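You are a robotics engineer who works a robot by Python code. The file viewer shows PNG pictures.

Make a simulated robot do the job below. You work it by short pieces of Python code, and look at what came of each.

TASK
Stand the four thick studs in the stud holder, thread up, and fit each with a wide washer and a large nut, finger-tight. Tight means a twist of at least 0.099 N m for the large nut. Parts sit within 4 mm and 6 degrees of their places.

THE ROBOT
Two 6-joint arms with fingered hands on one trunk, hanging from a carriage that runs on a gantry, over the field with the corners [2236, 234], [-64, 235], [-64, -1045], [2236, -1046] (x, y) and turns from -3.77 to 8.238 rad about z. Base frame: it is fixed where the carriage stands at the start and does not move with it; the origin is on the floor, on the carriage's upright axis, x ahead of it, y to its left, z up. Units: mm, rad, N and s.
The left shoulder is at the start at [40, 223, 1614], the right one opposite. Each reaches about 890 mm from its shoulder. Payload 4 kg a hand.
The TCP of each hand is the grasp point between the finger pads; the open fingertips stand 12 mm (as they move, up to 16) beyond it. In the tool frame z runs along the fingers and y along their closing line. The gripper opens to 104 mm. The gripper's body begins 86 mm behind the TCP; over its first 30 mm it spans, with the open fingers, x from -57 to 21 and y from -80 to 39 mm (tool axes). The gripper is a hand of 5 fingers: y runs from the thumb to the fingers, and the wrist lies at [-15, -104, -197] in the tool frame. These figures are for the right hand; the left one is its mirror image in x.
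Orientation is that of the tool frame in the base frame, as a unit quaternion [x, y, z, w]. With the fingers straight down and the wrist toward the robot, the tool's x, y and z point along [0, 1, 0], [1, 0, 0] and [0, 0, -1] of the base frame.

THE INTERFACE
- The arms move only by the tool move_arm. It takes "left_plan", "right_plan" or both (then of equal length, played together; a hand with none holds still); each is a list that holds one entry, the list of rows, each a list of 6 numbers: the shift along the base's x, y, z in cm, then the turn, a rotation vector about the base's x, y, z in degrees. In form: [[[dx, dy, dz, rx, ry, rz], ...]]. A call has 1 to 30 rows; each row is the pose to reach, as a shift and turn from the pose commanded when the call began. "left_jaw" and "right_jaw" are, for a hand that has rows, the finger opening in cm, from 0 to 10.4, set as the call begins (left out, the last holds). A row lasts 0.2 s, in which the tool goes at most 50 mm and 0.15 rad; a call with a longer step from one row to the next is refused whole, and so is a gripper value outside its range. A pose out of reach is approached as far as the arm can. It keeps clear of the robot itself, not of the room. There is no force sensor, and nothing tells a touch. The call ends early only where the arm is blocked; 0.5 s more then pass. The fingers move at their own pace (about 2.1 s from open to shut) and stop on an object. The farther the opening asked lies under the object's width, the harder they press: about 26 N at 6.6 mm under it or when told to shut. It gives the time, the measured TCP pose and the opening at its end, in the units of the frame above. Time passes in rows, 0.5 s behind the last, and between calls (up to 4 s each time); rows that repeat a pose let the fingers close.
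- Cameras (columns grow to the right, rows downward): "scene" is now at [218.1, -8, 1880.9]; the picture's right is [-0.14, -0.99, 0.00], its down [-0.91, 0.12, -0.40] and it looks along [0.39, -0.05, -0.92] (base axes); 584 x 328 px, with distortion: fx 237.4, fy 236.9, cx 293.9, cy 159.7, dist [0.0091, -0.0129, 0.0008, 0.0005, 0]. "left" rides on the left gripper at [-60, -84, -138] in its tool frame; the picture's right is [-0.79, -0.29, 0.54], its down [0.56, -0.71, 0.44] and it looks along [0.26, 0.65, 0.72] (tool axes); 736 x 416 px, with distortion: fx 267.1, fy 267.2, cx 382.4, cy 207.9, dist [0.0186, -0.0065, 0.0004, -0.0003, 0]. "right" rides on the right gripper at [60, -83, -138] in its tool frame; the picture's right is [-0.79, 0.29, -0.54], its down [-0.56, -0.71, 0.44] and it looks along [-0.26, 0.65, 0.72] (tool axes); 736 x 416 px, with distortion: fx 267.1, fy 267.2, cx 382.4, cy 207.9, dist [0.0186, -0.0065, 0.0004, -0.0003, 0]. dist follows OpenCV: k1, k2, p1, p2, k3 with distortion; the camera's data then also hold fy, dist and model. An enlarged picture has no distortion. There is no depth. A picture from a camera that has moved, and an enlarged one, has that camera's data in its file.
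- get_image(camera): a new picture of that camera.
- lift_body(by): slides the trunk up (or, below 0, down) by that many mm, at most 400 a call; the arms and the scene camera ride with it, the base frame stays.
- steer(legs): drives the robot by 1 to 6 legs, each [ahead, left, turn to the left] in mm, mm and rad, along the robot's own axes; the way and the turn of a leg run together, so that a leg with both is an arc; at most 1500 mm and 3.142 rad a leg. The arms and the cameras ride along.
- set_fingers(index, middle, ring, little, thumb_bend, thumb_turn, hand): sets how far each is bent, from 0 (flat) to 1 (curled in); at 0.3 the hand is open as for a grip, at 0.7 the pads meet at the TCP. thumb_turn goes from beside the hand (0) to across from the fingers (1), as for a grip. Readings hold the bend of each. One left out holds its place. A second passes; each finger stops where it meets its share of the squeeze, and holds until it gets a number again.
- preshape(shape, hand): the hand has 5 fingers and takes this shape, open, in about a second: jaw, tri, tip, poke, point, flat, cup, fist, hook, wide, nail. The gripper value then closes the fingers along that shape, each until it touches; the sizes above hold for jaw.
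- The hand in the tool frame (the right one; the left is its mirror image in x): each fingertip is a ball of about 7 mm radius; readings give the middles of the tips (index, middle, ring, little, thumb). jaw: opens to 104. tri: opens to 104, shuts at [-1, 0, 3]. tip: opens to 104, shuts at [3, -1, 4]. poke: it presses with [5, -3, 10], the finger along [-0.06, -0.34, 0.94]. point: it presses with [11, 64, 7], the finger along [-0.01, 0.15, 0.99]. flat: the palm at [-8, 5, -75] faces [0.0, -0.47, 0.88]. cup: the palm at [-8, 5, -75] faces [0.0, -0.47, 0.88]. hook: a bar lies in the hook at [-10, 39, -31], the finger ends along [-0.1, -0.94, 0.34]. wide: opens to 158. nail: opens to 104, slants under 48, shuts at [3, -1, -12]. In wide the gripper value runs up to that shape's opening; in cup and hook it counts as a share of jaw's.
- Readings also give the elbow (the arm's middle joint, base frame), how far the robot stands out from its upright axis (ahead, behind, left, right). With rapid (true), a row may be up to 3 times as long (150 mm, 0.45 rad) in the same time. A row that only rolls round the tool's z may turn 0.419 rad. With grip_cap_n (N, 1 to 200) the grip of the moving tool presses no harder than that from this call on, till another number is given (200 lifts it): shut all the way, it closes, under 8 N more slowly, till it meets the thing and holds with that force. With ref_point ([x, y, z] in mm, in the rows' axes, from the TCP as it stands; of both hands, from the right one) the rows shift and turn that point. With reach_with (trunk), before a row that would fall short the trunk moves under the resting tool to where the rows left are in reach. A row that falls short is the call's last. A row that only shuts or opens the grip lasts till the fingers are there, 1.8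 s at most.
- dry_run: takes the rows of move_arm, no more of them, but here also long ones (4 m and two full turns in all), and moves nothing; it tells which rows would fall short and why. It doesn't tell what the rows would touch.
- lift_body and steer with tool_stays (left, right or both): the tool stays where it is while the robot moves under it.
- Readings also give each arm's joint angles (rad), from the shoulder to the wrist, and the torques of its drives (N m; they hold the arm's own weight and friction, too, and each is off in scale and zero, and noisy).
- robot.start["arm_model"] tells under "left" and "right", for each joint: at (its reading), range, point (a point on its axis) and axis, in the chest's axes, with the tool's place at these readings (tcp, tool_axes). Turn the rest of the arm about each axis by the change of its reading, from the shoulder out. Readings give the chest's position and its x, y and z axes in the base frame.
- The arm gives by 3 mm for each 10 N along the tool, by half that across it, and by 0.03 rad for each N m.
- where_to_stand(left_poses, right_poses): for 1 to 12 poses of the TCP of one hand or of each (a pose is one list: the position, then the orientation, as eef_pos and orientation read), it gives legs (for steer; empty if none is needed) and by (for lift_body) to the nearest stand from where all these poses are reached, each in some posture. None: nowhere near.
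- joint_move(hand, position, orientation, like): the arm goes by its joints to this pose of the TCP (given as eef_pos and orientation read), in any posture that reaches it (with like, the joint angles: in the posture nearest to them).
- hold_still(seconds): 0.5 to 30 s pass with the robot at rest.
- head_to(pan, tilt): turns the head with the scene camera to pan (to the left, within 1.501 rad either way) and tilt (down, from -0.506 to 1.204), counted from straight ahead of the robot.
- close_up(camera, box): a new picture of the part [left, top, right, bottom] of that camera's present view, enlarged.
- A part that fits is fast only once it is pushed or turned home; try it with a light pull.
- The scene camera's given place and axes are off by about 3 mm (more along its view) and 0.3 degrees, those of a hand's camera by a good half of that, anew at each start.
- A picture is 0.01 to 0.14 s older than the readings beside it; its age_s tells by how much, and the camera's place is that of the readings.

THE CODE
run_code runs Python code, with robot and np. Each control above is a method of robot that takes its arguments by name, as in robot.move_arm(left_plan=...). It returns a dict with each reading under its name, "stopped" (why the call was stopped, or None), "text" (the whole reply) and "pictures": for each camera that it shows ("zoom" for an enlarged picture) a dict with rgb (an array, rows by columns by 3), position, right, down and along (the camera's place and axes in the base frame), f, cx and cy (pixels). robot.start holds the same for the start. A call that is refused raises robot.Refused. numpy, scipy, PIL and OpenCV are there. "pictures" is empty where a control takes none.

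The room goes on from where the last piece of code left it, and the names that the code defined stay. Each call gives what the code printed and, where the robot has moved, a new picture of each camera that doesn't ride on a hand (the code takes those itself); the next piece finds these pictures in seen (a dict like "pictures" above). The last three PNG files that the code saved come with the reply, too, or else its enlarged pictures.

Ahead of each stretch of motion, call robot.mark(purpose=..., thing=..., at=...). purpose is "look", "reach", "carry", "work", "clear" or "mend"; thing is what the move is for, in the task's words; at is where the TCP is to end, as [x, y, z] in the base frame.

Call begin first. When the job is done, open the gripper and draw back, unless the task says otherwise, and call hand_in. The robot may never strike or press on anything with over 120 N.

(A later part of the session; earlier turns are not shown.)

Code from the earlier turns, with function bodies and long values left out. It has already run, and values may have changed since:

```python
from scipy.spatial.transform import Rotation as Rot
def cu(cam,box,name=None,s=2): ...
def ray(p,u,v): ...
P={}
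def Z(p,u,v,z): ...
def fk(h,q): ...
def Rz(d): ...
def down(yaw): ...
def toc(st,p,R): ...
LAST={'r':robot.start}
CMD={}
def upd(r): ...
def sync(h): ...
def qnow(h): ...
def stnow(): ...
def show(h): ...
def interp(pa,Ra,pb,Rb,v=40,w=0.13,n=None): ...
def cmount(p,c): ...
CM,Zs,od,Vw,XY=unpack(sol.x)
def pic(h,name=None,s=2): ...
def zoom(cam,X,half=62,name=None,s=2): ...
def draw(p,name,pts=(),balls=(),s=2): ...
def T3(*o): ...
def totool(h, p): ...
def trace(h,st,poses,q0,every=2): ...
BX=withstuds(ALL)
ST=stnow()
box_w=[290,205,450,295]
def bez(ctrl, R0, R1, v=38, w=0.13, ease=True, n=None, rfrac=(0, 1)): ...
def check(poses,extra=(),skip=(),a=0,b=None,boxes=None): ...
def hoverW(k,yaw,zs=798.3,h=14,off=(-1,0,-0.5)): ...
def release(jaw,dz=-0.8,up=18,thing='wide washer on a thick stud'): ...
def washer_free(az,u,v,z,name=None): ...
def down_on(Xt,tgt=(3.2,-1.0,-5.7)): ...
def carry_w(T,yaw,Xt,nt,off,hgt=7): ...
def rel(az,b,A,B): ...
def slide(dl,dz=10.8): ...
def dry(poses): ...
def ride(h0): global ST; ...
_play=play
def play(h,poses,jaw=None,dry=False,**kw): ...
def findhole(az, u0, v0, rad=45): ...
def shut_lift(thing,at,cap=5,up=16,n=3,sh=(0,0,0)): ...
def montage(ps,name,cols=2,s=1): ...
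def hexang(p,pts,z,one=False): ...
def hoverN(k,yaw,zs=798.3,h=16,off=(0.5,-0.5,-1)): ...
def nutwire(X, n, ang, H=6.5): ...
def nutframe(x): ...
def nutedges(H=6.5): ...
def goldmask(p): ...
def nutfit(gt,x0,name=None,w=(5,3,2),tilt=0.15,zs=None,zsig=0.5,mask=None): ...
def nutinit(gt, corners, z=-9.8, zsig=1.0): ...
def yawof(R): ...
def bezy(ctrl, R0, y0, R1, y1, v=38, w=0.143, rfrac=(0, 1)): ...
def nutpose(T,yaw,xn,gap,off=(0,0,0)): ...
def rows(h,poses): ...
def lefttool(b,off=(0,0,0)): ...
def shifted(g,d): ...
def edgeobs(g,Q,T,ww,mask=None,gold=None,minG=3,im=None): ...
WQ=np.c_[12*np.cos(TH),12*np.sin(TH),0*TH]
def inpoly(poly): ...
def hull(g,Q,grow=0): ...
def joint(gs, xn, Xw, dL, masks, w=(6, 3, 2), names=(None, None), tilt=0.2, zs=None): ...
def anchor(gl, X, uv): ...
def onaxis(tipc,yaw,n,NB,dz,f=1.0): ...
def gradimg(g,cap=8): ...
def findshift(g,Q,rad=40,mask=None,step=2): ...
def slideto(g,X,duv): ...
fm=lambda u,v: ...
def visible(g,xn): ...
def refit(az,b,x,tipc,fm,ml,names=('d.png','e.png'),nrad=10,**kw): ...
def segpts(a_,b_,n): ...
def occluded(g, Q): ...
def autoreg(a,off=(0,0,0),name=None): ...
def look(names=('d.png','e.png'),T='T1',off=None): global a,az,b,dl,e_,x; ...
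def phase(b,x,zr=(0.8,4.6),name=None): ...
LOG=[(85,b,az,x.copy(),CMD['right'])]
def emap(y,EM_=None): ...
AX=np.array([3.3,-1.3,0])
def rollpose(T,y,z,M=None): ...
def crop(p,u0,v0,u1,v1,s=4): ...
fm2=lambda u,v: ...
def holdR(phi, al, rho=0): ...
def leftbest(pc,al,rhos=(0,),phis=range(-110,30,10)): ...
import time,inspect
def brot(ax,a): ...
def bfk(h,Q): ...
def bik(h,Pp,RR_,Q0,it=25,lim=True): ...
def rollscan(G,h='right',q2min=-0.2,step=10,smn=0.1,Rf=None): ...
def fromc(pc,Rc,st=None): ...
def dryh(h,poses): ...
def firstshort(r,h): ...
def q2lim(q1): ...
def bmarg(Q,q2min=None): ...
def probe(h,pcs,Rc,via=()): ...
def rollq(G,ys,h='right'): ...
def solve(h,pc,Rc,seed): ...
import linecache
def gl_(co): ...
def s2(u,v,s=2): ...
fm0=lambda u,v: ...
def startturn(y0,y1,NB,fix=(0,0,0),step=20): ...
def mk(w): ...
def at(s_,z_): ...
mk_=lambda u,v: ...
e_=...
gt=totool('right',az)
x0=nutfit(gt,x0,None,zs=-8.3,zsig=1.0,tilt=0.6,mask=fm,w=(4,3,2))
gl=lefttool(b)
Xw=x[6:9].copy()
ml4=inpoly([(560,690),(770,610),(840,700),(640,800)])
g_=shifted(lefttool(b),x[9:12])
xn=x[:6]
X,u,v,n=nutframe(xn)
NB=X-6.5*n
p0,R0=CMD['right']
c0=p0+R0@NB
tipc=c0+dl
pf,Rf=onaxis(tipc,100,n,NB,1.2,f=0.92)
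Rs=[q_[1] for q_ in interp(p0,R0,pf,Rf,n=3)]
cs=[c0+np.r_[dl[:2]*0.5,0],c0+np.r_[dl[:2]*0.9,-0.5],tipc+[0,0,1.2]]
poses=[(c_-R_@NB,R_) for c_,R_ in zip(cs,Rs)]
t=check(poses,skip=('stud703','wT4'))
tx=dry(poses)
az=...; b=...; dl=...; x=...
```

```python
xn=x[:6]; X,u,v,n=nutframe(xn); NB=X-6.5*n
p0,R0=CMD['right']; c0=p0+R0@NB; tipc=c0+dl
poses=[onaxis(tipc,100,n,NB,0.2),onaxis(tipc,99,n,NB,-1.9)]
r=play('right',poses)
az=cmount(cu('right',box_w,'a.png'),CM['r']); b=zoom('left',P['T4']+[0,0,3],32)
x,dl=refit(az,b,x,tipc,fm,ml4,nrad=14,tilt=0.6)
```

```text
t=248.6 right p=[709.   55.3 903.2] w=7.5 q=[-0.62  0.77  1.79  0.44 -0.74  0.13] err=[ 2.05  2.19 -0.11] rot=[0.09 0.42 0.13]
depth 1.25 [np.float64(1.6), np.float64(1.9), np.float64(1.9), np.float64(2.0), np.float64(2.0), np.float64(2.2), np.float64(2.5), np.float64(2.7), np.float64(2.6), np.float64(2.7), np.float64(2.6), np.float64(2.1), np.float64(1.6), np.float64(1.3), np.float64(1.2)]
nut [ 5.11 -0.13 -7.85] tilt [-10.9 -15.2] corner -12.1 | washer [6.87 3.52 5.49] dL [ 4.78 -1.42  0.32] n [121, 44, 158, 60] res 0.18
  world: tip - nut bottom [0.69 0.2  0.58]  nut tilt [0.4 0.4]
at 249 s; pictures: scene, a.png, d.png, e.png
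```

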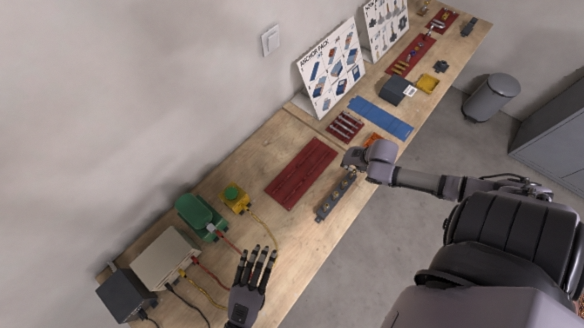

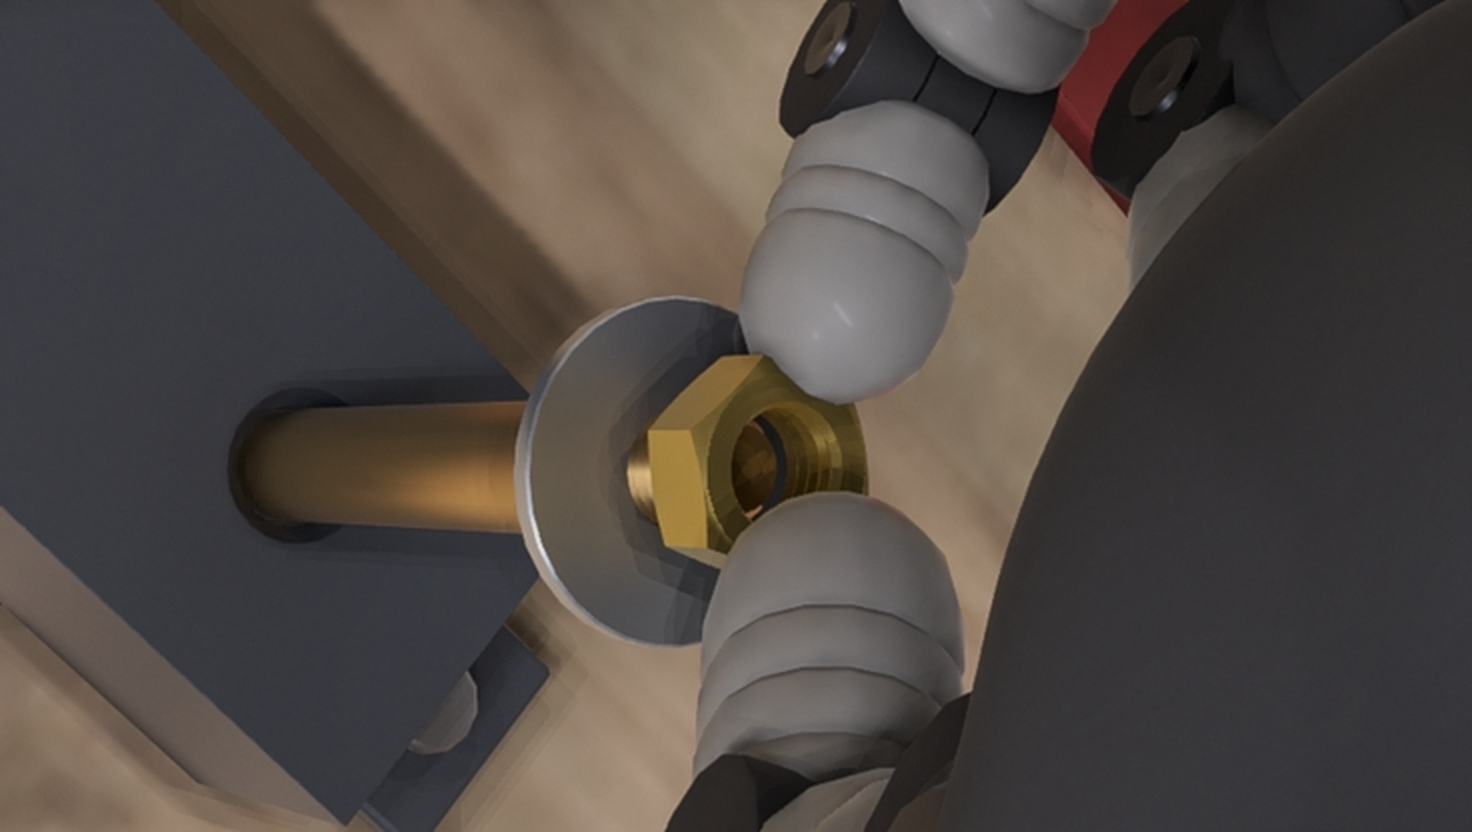

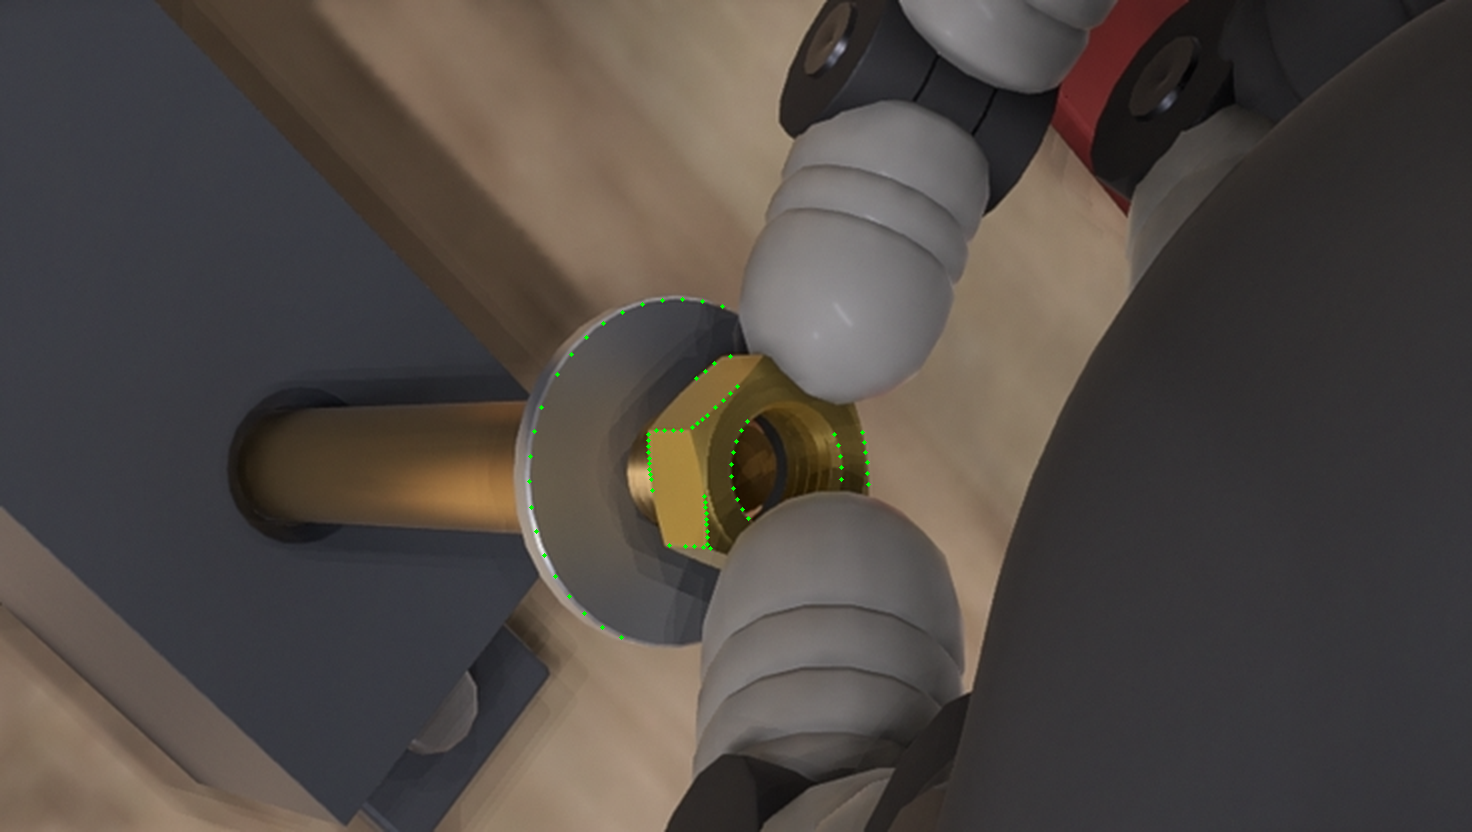

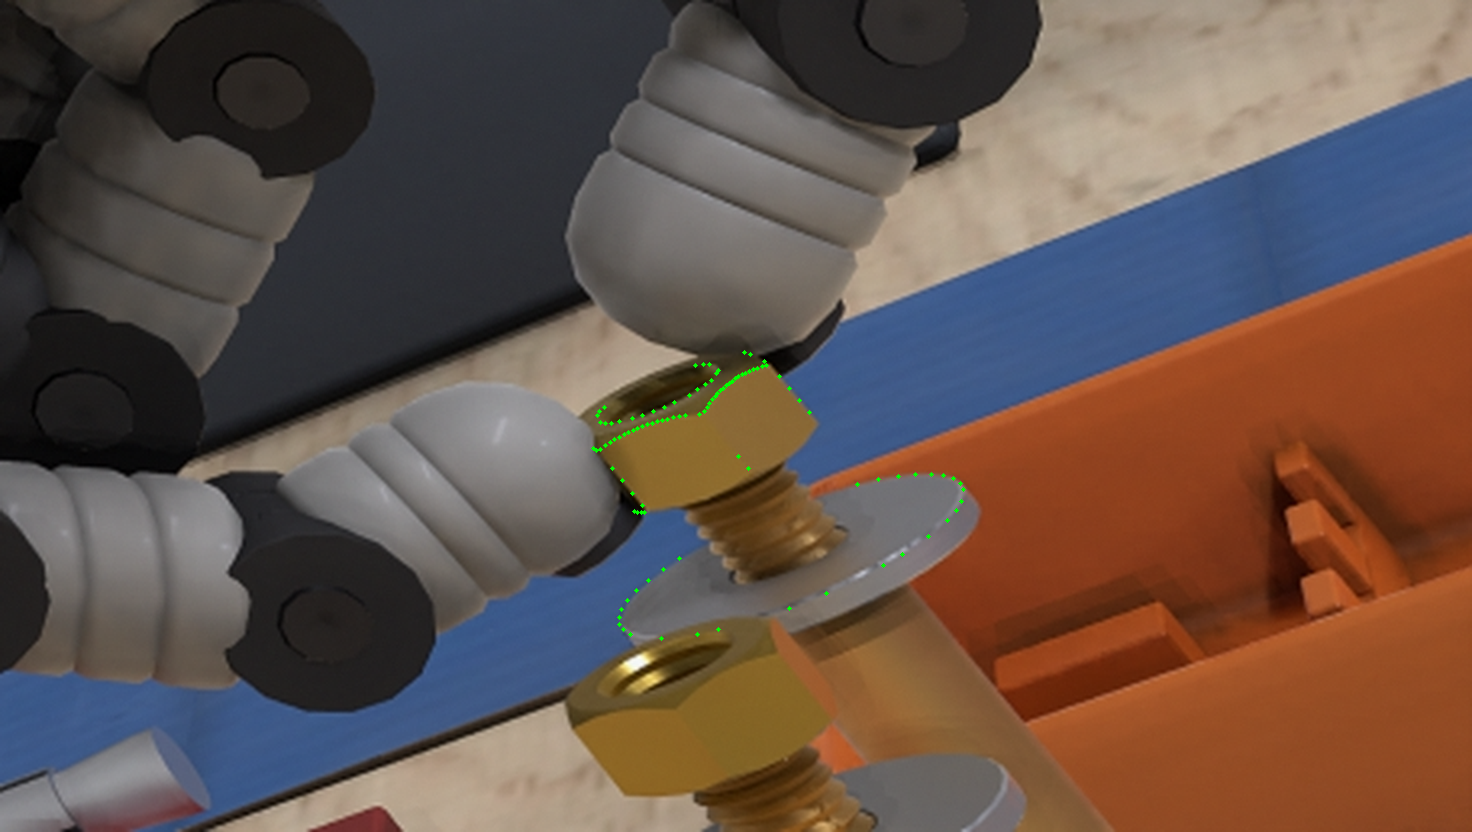

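```python
xn=x[:6]; X,u,v,n=nutframe(xn); NB=X-6.5*n
p0,R0=CMD['right']; c0=p0+R0@NB; poses=[]
for k in range(1,7):
    R_=Rz(-8*k)@R0; d=emap(99)-emap(99-8*k); d[2]=0; poses.append((c0+d+np.array([0,-0.5,-0.2])*min(1,k/2)-R_@NB,R_))
t=check(poses,skip=('stud703','wT4')); tx=dry(poses); print(tx[:40])
if 'short' not in tx and t[0]>0.1:
    r=play('right',poses); az=cmount(cu('right',box_w,'a.png'),CM['r']); b=zoom('left',P['T4']+[0,0,3],32,'b.png')
```

```text
6 rows; margin,smin,step (0.53, np.float64(0.334), np.float64(0.17)) clear (27.9, 'nut642', (np.float64(0.0), np.float64(-36.0), np.float64(-20.0)))
every row is in reach
right fingertips a
t=250.4 right p=[707.1  49.2 903. ] w=7.9 q=[-0.52  0.62  1.78  0.12 -1.1   0.95] err=[ 1.63  1.49 -0.11] rot=[ 0.38 -0.04 -0.14]
at 250 s; pictures: scene, a.png, b.png
```

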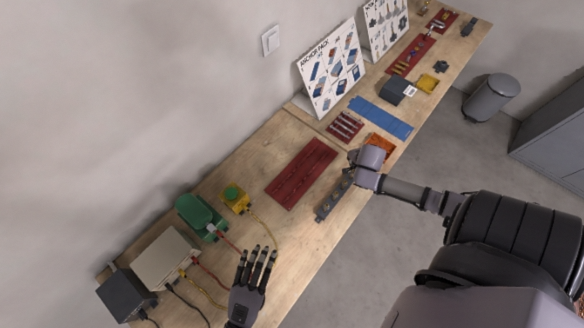

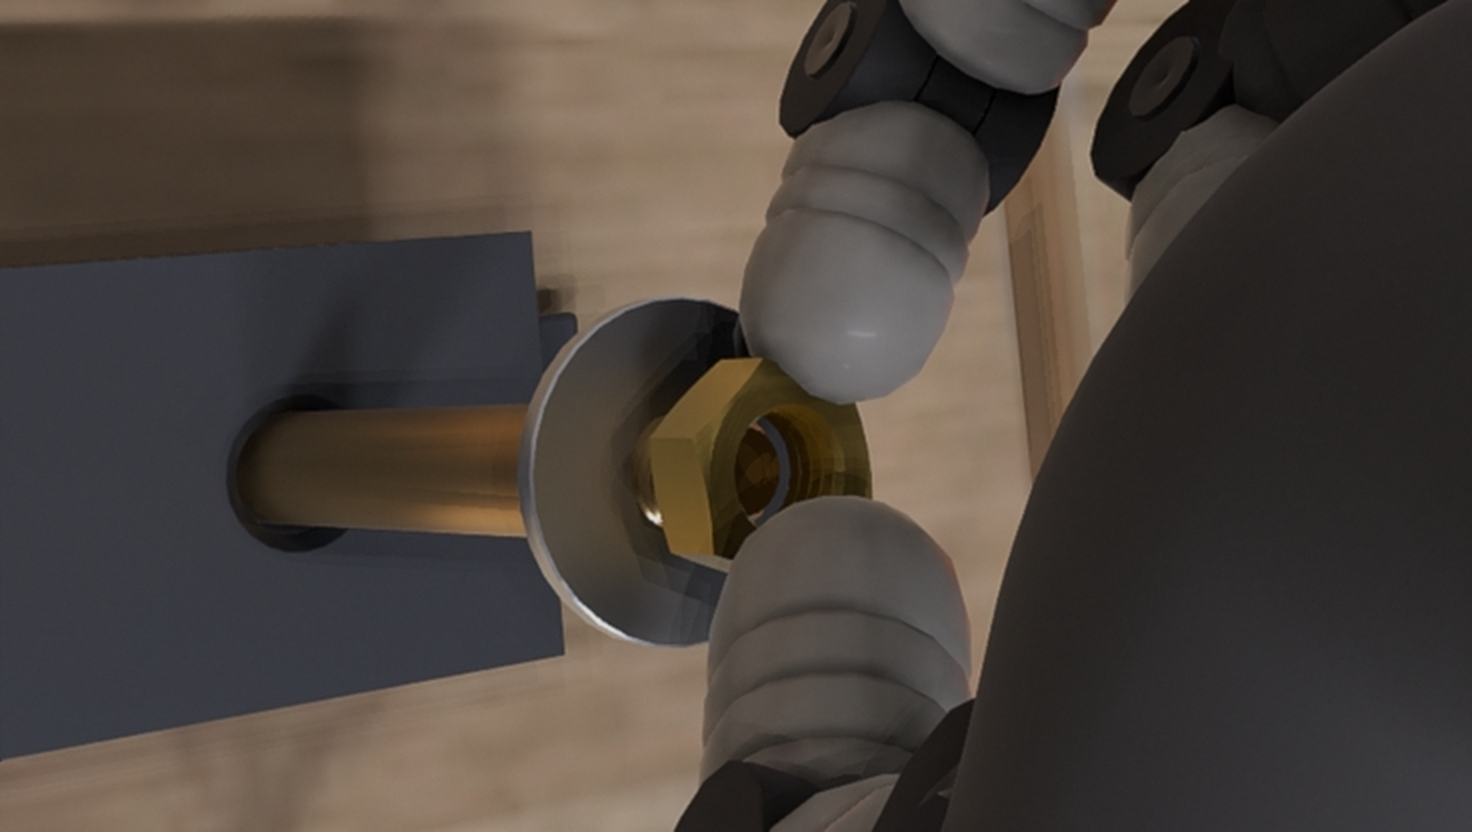

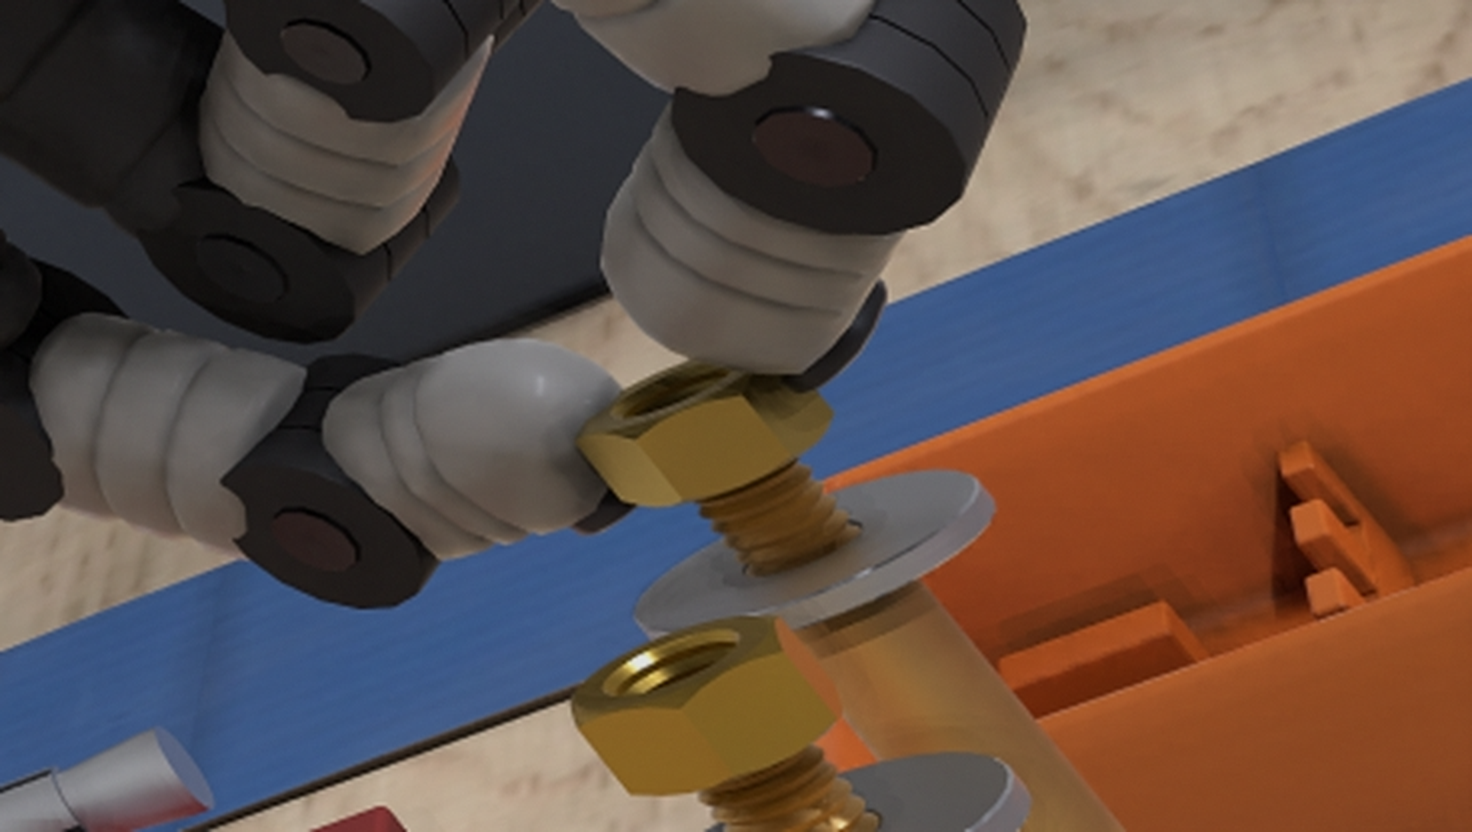

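```python
r=release(24,dz=0.2,up=20,thing='large nut on the thick stud')
BX['nut703']=((P['T4']+[-12,-12,-10]).tolist(),(P['T4']+[12,12,6.5]).tolist())
b=zoom('left',P['T3']+[0,0,3],50,'a.png')
s1=zoom('scene',[1100,100,800],85,'b.png'); l1=zoom('left',[1050,80,820],110,'c.png')
```

```text
t=252.7 right p=[707.9  47.8 922.3] w=24.2 q=[-0.56  0.68  1.84  0.15 -1.13  1.  ] err=[ 2.43  0.09 -1.01] rot=[ 0.33 -0.13 -0.02]
at 253 s; pictures: scene, a.png, b.png, c.png
```

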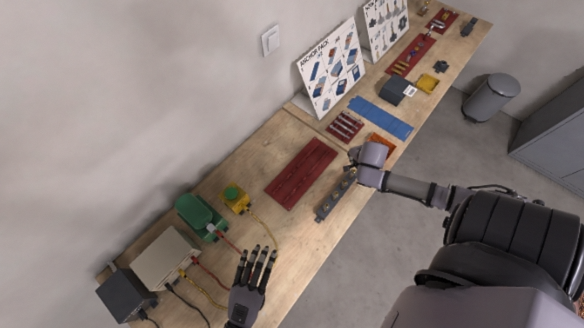

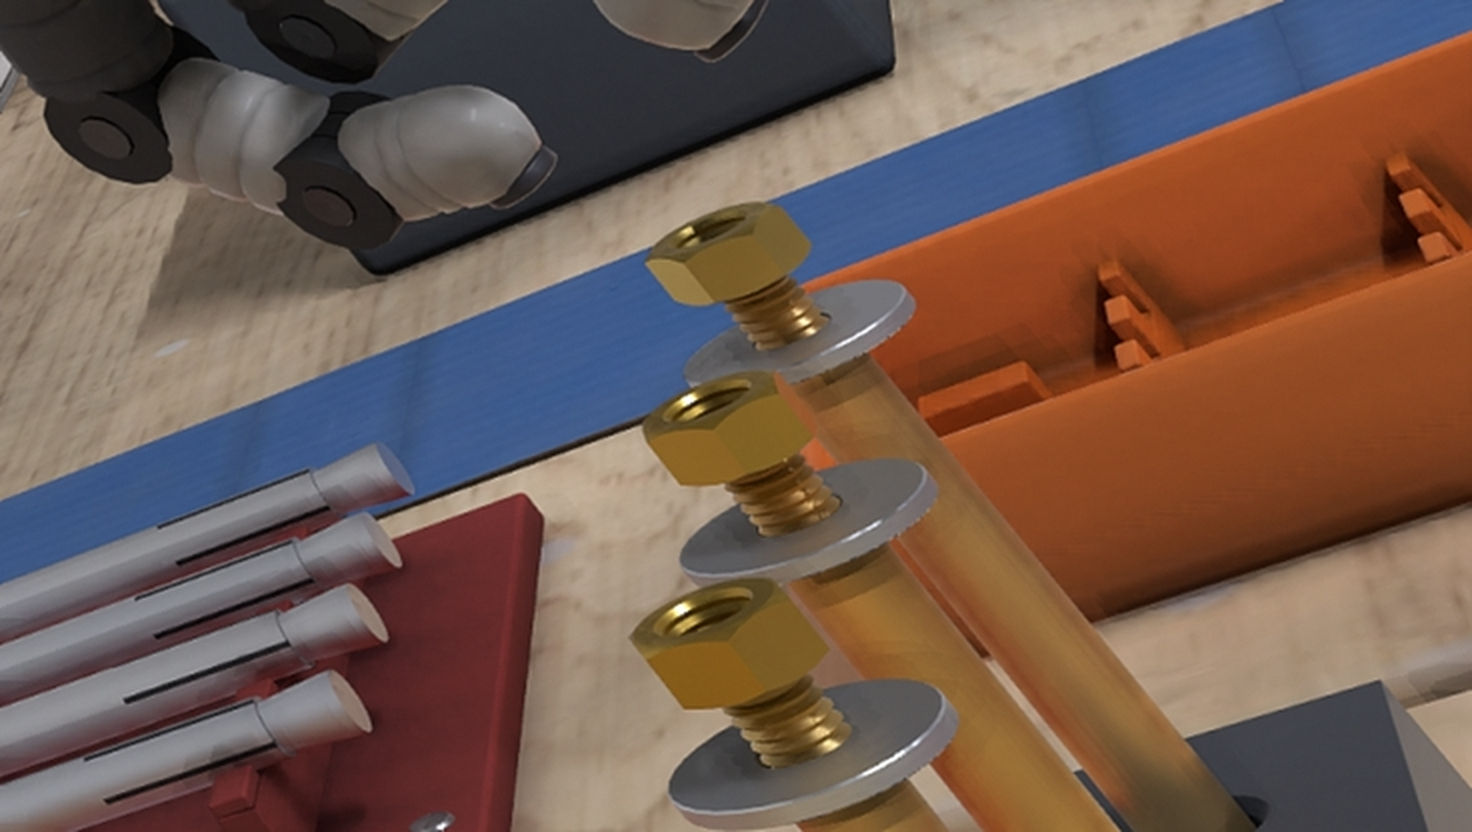

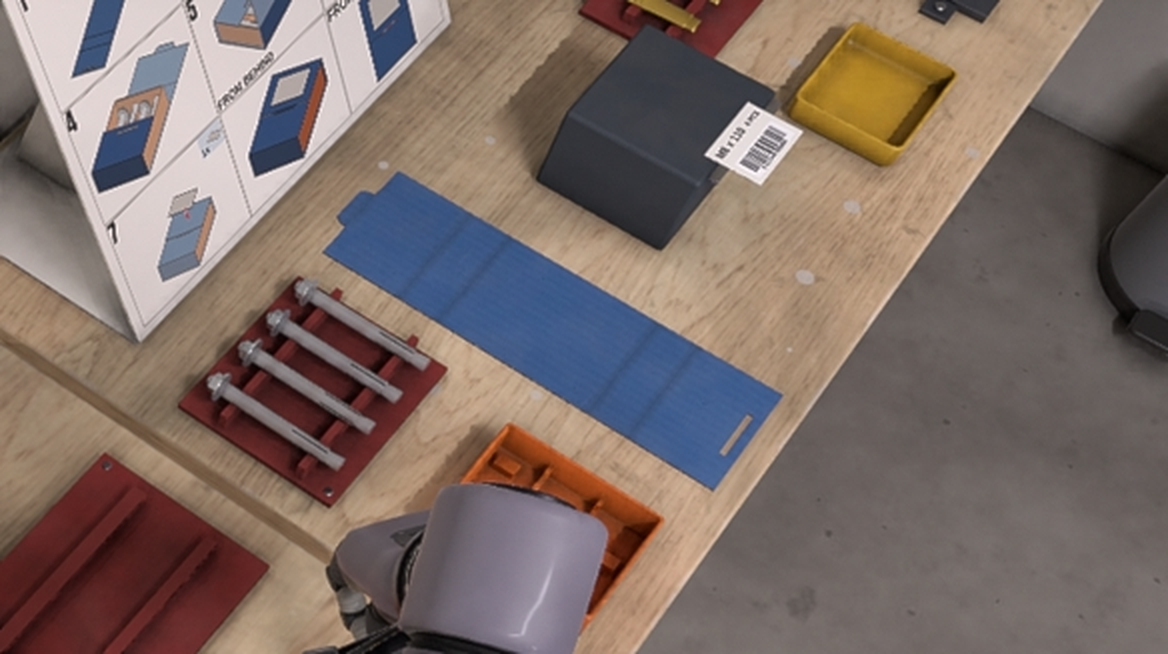

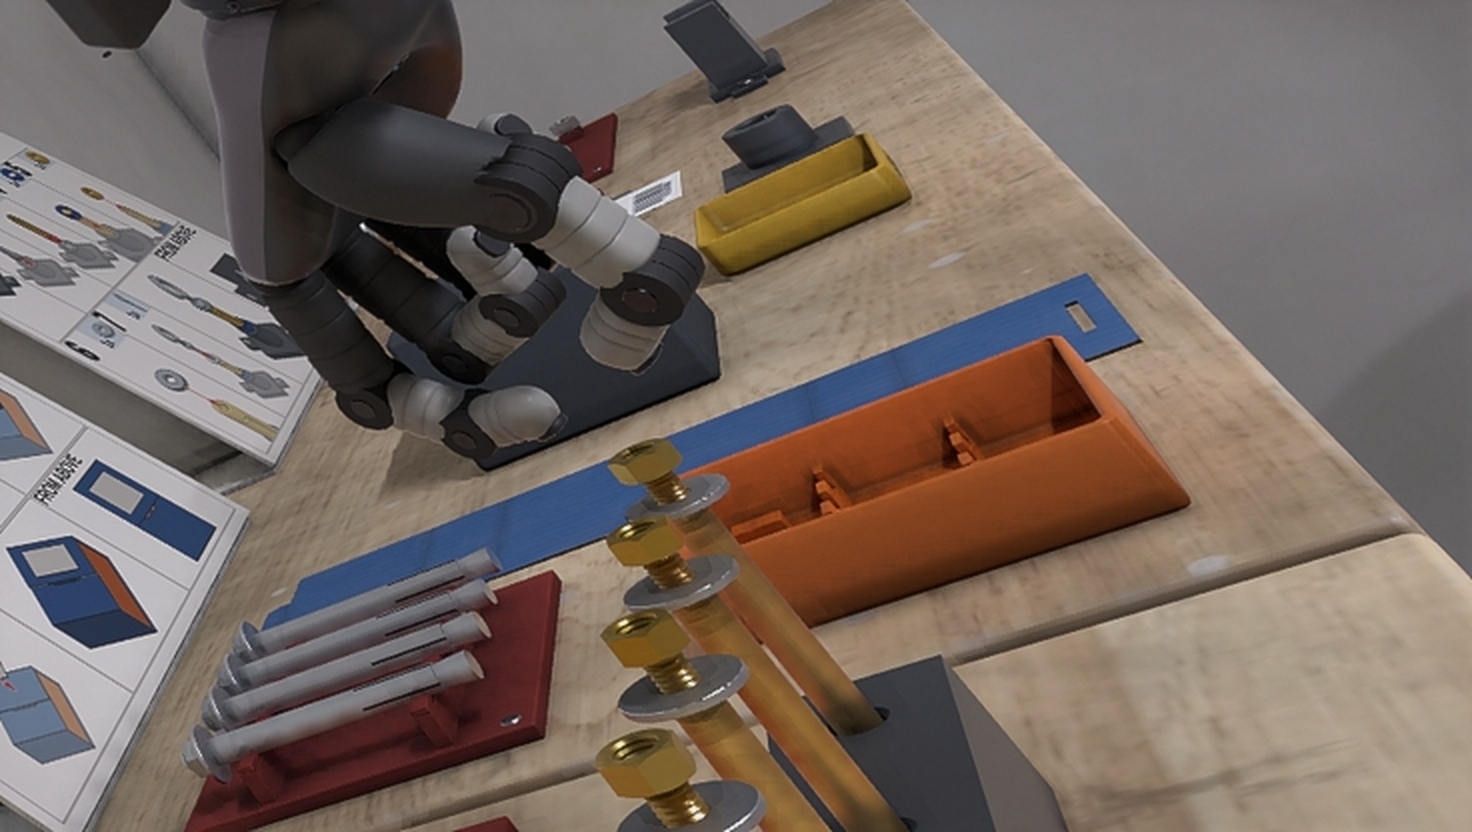

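```python
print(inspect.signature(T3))
def tri2(ga,ua,gb,ub):
    o1,d1=ray(ga,*s2(*ua)); o2,d2=ray(gb,*s2(*ub)); A_=np.c_[d1,-d2]; t_=np.linalg.lstsq(A_,o2-o1,rcond=None)[0]; return (o1+d1*t_[0]+o2+d2*t_[1])/2,np.linalg.norm(o1+d1*t_[0]-o2-d2*t_[1])
print('tray far front top',tri2(s1,(663,520),l1,(1057,336)))
Fb=Z(l1,1190,505,798.3); print('near front foot',Fb,[Z(l1,1115,415,z_).round() for z_ in(825,830,835,840)])
print('far back top',Z(s1,508,424,830),'box feet',Z(s1,539,178,798.3),Z(s1,660,250,798.3),[Z(s1,568,115,z_).round() for z_ in(860,880,900)],'label',tri2(s1,(803,133),l1,(681,171)))
print('yellow',tri2(s1,(957,72),l1,(868,132)),'edge',Z(s1,640,650,798.3),Z(s1,1100,5,798.3))
# arm points in the stance
for pc in([670,-180,-240.],[670,-175,-260.],[665,-180,-280.]):
    pc=np.array(pc); q=np.array([0.8,-0.2,1.4,-0.2,-1.6,0]); E=[]
    for y in list(range(0,91,15))+list(range(75,-91,-15)):
        q,o,s=solve('right',pc,down(y),q); E.append((y,fk('right',q)[2][2].round(),round(s,2),round(float(bmarg(q[None])[0]),2)))
    print(pc,[E[i] for i in(0,3,6,15,18)])
print(LAST['r']['right_elbow'],fromc(fk('right',qnow('right'))[2][2],np.eye(3))[0])
```

```text
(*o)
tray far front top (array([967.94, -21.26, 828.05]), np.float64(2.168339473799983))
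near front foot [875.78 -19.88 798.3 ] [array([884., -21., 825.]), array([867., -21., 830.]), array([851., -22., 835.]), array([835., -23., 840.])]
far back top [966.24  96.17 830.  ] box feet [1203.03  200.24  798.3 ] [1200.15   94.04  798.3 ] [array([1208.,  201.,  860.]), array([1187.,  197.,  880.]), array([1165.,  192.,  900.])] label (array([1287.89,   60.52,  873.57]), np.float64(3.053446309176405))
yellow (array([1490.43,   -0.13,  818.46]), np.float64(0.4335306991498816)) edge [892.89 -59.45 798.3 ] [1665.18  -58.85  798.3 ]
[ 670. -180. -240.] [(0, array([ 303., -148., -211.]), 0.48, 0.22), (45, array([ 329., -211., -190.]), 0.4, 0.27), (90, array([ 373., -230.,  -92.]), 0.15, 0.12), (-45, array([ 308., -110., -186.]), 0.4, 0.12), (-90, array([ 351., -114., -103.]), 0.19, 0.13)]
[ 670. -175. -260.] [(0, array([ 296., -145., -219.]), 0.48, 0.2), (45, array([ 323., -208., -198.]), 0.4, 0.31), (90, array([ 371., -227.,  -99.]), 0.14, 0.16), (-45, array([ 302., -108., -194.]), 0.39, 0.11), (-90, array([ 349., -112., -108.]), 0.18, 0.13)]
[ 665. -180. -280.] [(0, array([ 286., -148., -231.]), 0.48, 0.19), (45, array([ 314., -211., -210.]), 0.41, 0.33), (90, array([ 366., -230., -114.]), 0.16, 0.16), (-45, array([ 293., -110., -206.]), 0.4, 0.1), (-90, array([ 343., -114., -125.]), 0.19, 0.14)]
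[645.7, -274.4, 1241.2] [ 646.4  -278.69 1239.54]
at 253 s; pictures: none, as the robot has not moved
```

```python
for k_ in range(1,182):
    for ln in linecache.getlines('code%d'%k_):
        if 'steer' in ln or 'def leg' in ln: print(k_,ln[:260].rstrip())
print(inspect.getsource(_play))
PC=np.array([670,-176,-252.]); HD=175
def standfor(T,pc=PC,hd=HD): c_=P[T]-Rz(hd)@pc; return (c_[0],c_[1],c_[2],hd)
print(standfor('T1'))
for phi,al in((-100,5),(-100,8),(-102,8),(-103,10),(-105,10),(-105,12),(-107,14)):
    o_=[]
    for d in([0,0,0],[4,0,0],[-4,0,0],[0,4,0],[0,-4,0],[0,0,4],[0,0,-4]):
        q,o,s=solve('left',PC+[0,0,-35]+d,holdR(phi,al),[0.87,-0.33,0.69,1.2,-0.88,0.03]); o_.append((round(float(bmarg(q[None])[0]),2),round(s,2)) if o else None)
    print(phi,al,o_)
```

```text
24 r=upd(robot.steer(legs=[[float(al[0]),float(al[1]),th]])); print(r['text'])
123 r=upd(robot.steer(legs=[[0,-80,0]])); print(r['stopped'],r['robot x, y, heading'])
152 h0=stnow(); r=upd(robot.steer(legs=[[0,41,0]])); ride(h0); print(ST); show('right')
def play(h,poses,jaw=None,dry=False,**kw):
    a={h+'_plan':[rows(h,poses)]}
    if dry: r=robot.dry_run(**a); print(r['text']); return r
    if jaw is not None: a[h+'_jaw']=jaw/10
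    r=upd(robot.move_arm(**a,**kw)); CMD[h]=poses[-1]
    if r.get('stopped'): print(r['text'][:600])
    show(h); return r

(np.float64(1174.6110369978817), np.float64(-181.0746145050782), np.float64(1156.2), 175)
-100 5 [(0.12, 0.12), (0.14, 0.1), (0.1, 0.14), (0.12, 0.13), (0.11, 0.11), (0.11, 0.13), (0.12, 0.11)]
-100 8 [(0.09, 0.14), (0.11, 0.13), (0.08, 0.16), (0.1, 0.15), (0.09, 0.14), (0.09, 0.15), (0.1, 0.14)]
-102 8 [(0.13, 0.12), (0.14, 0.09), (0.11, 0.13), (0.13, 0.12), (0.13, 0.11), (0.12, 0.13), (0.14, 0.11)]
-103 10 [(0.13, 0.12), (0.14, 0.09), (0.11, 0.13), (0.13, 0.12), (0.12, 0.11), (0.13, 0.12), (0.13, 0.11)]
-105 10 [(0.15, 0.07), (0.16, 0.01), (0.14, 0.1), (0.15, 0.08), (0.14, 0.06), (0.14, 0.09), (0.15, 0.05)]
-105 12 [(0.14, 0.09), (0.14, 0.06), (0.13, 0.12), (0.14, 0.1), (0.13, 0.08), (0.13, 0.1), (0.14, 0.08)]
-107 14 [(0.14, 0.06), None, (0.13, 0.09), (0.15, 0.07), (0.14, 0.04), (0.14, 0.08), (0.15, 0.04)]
at 253 s; pictures: none, as the robot has not moved
```

```python
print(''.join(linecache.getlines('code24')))
print(LAST['r']['robot x, y, heading'],LAST['r']['chest position'],stnow())
print([l_['robot x, y, heading'] for l_ in LOG if isinstance(l_,dict)][-8:])
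```

```text
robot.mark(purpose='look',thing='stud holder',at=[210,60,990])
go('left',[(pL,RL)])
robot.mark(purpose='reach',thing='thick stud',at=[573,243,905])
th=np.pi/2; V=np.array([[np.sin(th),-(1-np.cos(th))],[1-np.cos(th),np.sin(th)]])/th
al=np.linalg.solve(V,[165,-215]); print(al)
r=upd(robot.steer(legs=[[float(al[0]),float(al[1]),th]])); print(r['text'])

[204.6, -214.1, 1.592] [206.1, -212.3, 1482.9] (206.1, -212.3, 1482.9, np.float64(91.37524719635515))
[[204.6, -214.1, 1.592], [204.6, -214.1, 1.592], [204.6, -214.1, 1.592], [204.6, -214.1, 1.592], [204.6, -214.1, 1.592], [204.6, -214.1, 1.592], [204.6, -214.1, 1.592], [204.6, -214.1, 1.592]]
at 253 s; pictures: none, as the robot has not moved
```

```python
p0,R0=CMD['right']; pf,Rf=fromc((400,-340,-390),down(-10))
poses=bez([p0,p0+[0,0,70],pf+[20,-20,-30],pf],R0,Rf,v=48)
t=check(poses,a=1); tx=dry(poses); print(tx[:40],pf)
if 'short' not in tx and t[0]>0.1:
    robot.mark(purpose='clear',thing='large nut on the thick stud',at=pf.round().tolist())
    r=play('right',poses)
    h0=stnow(); g_=standfor('T1'); th=np.radians(g_[3]-h0[3]); V=np.array([[np.sin(th),-(1-np.cos(th))],[1-np.cos(th),np.sin(th)]])/th
    al=np.linalg.solve(V,(Rz(h0[3]).T@(np.array(g_[:3])-np.array(h0[:3])))[:2]); print(al,th)
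    robot.mark(purpose='reach',thing='thick stud and its large nut',at=[522,53,900])
    r=upd(robot.steer(legs=[[float(al[0]),float(al[1]),float(th)]])); ride(h0); print(ST,g_); show('right'); show('left')
```

```text
8 rows; margin,smin,step (0.22, np.float64(0.194), np.float64(0.16)) clear (68.4, 'nut703', (np.float64(7.0), np.float64(10.0), np.float64(-12.0)))
every row is in reach
right fingertips a [ 536.4   195.64 1092.9 ]
t=254.7 right p=[ 537.3  195.3 1093.1] w=24.2 q=[-0.2   0.34  2.29  0.13 -1.45  0.38] err=[ 0.9  -0.34  0.2 ] rot=[ 0.11 -0.01 -0.09]
[-700.7  -796.43] 1.4595272725899617
(1168.9, -173.5, 1482.2, np.float64(176.72101374114558)) (np.float64(1174.6110369978817), np.float64(-181.0746145050782), np.float64(1156.2), 175)
t=260.3 right p=[ 788.9  188.7 1093.6] w=24.2 q=[-0.2   0.34  2.29  0.13 -1.45  0.38] err=[-0.21 -0.21  1.4 ] rot=[-0.    0.   -0.05]
t=260.3 left p=[ 894.6 -114.  1078.2] w=103.9 q=[-0.49 -0.17  2.03  1.65 -1.31 -1.66] err=[-0.92  0.02 -2.2 ] rot=[-0.2  -0.11  0.01]
at 260 s; pictures: scene
```

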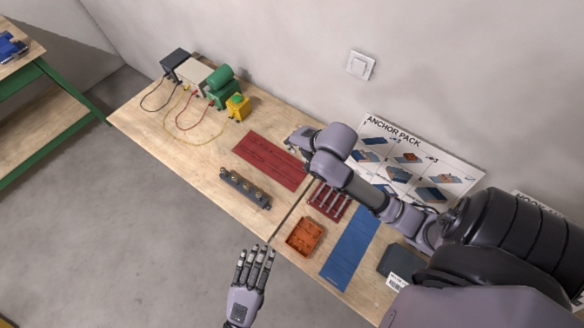

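```python
def stance(pc,dzl=-35):
    pc=np.array(pc,float); ys_=list(range(-110,111,5)); QQ_,OK_,SM_=rollq(pc[None],ys_); S_=np.where(OK_[0],np.minimum(bmarg(QQ_[0]),SM_[0]),-1)
    W_=[S_[k:k+37].min() for k in range(len(ys_)-36)]; k=int(np.argmax(W_)); good=[y for y,s in zip(ys_,S_) if s>0.075]
    L_=[]
    for phi in range(-110,-89,2):
        for al in(6,8,10,12):
            q,o,s=solve('left',pc+[0,0,dzl],holdR(phi,al),[0.87,-0.33,0.69,1.2,-0.88,0.03])
            if o: L_.append((round(min(float(bmarg(q[None])[0]),1.4*s),3),phi,al))
    return round(W_[k],3),ys_[k],(min(good),max(good),len(good)*5-5) if good else None,sorted(L_)[::-1][:3]
c_=toc(ST,P['T1'],np.eye(3))[0]; print(c_)
for cz in(-220,-240,-260,-280,-300): print(cz,stance([c_[0],c_[1],cz]))
print('ref',stance(PC),stance([672,-176,-260]),stance([668,-170,-262]))
```

```text
[ 658.28 -188.81 -578.  ]
-220 (np.float64(0.034), -95, (-85, 75, 160), [(0.125, -108, 6), (0.123, -110, 10), (0.116, -108, 8)])
-240 (np.float64(0.064), -95, (-90, 80, 170), [(0.127, -106, 6), (0.124, -108, 10), (0.117, -106, 8)])
-260 (np.float64(0.096), -95, (-105, 100, 205), [(0.12, -104, 8), (0.115, -106, 12), (0.105, -104, 10)])
-280 (np.float64(0.101), -100, (-105, 100, 205), [(0.107, -102, 10), (0.105, -100, 6), (0.105, -104, 12)])
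-300 (np.float64(0.095), -100, (-100, 95, 195), [(0.097, -98, 8), (0.094, -100, 12), (0.092, -100, 10)])
ref (np.float64(0.112), -95, (-95, 95, 190), [(0.136, -102, 6), (0.134, -104, 10), (0.129, -102, 8)]) (np.float64(0.113), -95, (-95, 90, 185), [(0.133, -100, 6), (0.132, -102, 10), (0.122, -102, 12)]) (np.float64(0.093), -95, (-95, 95, 190), [(0.14, -104, 12), (0.139, -102, 8), (0.127, -102, 6)])
at 260 s; pictures: none, as the robot has not moved
```

```python
DZ=1171.0-ST[2]; up_=np.array([0,0,-DZ])
RLw=Rz(ST[3])@holdR(-104,9); LG=np.array([1,0,3.])
def leftpose(T,back=0,dz=0,z=870,off=(0,0,0),R=None):
    R=RLw if R is None else R; return np.r_[P[T][:2],z+dz]-R@LG-back*R[:,2]-np.array(off),R
def ease(n): st=np.ones(n); st[0]=0.5; st[-1]=0.4; return np.cumsum(st)/st.sum()
def jpath(h,pf,Rf,seed,n,bulge=0.2):
    q0=qnow(h); p0,R0=CMD[h]; q0,_,_=solve(h,*toc(ST,p0,R0),q0); q1,o,s=solve(h,*toc(ST,pf,Rf),seed); print('end',q1,o,round(s,2))
    f=np.linspace(0,1,200); Q=q0+(q1-q0)*f[:,None]; Q[:,1]+=bulge*np.sin(np.pi*f); pp,RR_,_,_=bfk(h,Q)
    d=np.maximum(np.linalg.norm(np.diff(pp,axis=0),axis=1)/46,np.linalg.norm(Rot.from_matrix(RR_[1:]@RR_[:-1].transpose(0,2,1)).as_rotvec(),axis=1)/0.14); L_=np.r_[0,np.cumsum(d)]
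    n=n or int(np.ceil(L_[-1]+1.1)); ff=np.interp(ease(n)*L_[-1],L_,f); Q=q0+(q1-q0)*ff[:,None]; Q[:,1]+=bulge*np.sin(np.pi*ff); print('rows needed',L_[-1],'margin',bmarg(Q).min())
    out=[fromc(*fk(h,q)[:2]) for q in Q]; out[-1]=(pf,Rf); return out
pl,Rl=leftpose('T1',back=65,dz=12); Lp=jpath('left',pl+up_,Rl,[0.85,-0.25,0.85,1.2,-1.0,0.1],None,bulge=0.1)
Rf=down(260); pr=np.r_[P['T1'][:2],932]-Rf@AX+up_; p0,R0=CMD['right']
n_=max(len(Lp),14); Lp=jpath('left',pl+up_,Rl,[0.85,-0.25,0.85,1.2,-1.0,0.1],n_,bulge=0.1)
ps=bez([p0,p0*0.5+pr*0.5+[0,30,10],pr],R0,Rf,n=n_); Rp=ps
print(n_,trace('right',ST,Rp,qnow('right'),0),[round(float(np.linalg.norm(a_[0]-b_[0]))) for a_,b_ in zip(Lp,Rp)])
def both(Lp,Rp,lj=None,rj=None,dry=False,**kw):
    a_=dict(left_plan=[rows('left',Lp)],right_plan=[rows('right',Rp)])
    if dry: return '\n'.join(l_[:300] for l_ in robot.dry_run(**a_)['text'].split('\n') if 'fingertips' not in l_)
    if lj is not None: a_['left_jaw']=lj/10
    if rj is not None: a_['right_jaw']=rj/10
    r=upd(robot.move_arm(**a_,**kw)); CMD['left']=Lp[-1]; CMD['right']=Rp[-1]
    if 'out of reach' in r['text'] or r.get('stopped'): print('!!',[l_ for l_ in r['text'].split('\n') if 'reach' in l_ or 'block' in l_ or 'stop' in l_]); sync('left'); sync('right'); r['short']=True
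    show('left'); show('right'); return r
print(both(Lp,Rp,dry=True)); print([p_.round().tolist() for p_,_ in Lp])
```

```text
end [ 0.84 -0.25  0.82  1.19 -1.02  0.1 ] True 0.16
rows needed 11.390195267177255 margin 0.10833953908040433
end [ 0.84 -0.25  0.82  1.19 -1.02  0.1 ] True 0.16
rows needed 11.390195267177255 margin 0.10760588769675511
14 (0.08, np.float64(0.232), np.float64(0.22), array([ 1.11,  0.04,  0.96,  0.71, -1.91, -1.19])) [318, 313, 309, 305, 298, 289, 275, 255, 231, 201, 168, 131, 92, 76]
every row is in reach
[[882.0, -114.0, 1071.0], [852.0, -114.0, 1056.0], [819.0, -115.0, 1044.0], [785.0, -115.0, 1036.0], [748.0, -115.0, 1034.0], [711.0, -114.0, 1038.0], [673.0, -109.0, 1048.0], [637.0, -101.0, 1063.0], [604.0, -89.0, 1083.0], [574.0, -75.0, 1107.0], [549.0, -58.0, 1133.0], [527.0, -39.0, 1162.0], [509.0, -19.0, 1192.0], [503.0, -11.0, 1205.0]]
at 260 s; pictures: scene
```

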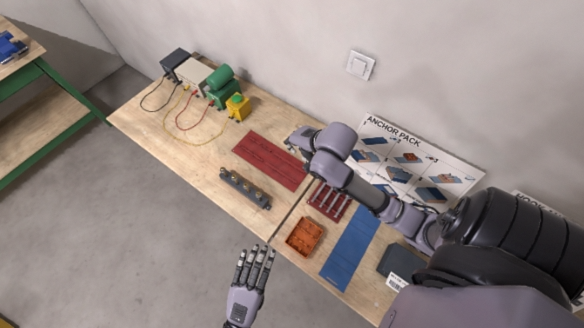

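```python
r=upd(robot.preshape(shape='tri',hand='left')); print(r['left_fingertips'])
r=both(Lp,Rp,lj=36,grip_cap_n=26); print(r['left_fingertips'],r['right_fingertips'],r['left_gripper_width'])
r=upd(robot.head_to(pan=-0.27,tilt=0.9))
a=pic('right','a.png'); l=pic('left','b.png')
```

```text
[[-11.7, 57.4, 2.8], [10.0, 59.3, 4.0], [26.7, -8.3, -50.6], [42.7, -10.5, -56.2], [0.0, -58.5, 2.3]]
t=264.5 left p=[ 503.6  -12.2 1202.4] w=35.2 q=[ 0.85 -0.24  0.79  1.21 -1.02  0.08] err=[ 1.   -0.87 -2.43] rot=[-0.08  0.19 -0.33]
t=264.5 right p=[ 518.6   53.1 1245.3] w=24.2 q=[ 1.11  0.04  0.95  0.71 -1.91 -1.19] err=[-0.42  1.16  2.1 ] rot=[-0.25 -0.21  0.13]
[[-8.3, 24.4, 4.3], [9.8, 24.8, 3.7], [25.2, -7.1, -54.8], [40.6, -9.6, -61.5], [0.4, -26.5, 2.7]] [[8.1, 18.0, -11.4], [-9.9, -3.7, -47.0], [-25.4, -6.7, -54.9], [-42.3, -10.0, -62.1], [1.3, -19.7, -13.4]] 35.2
at 266 s; pictures: scene, a.png, b.png
```

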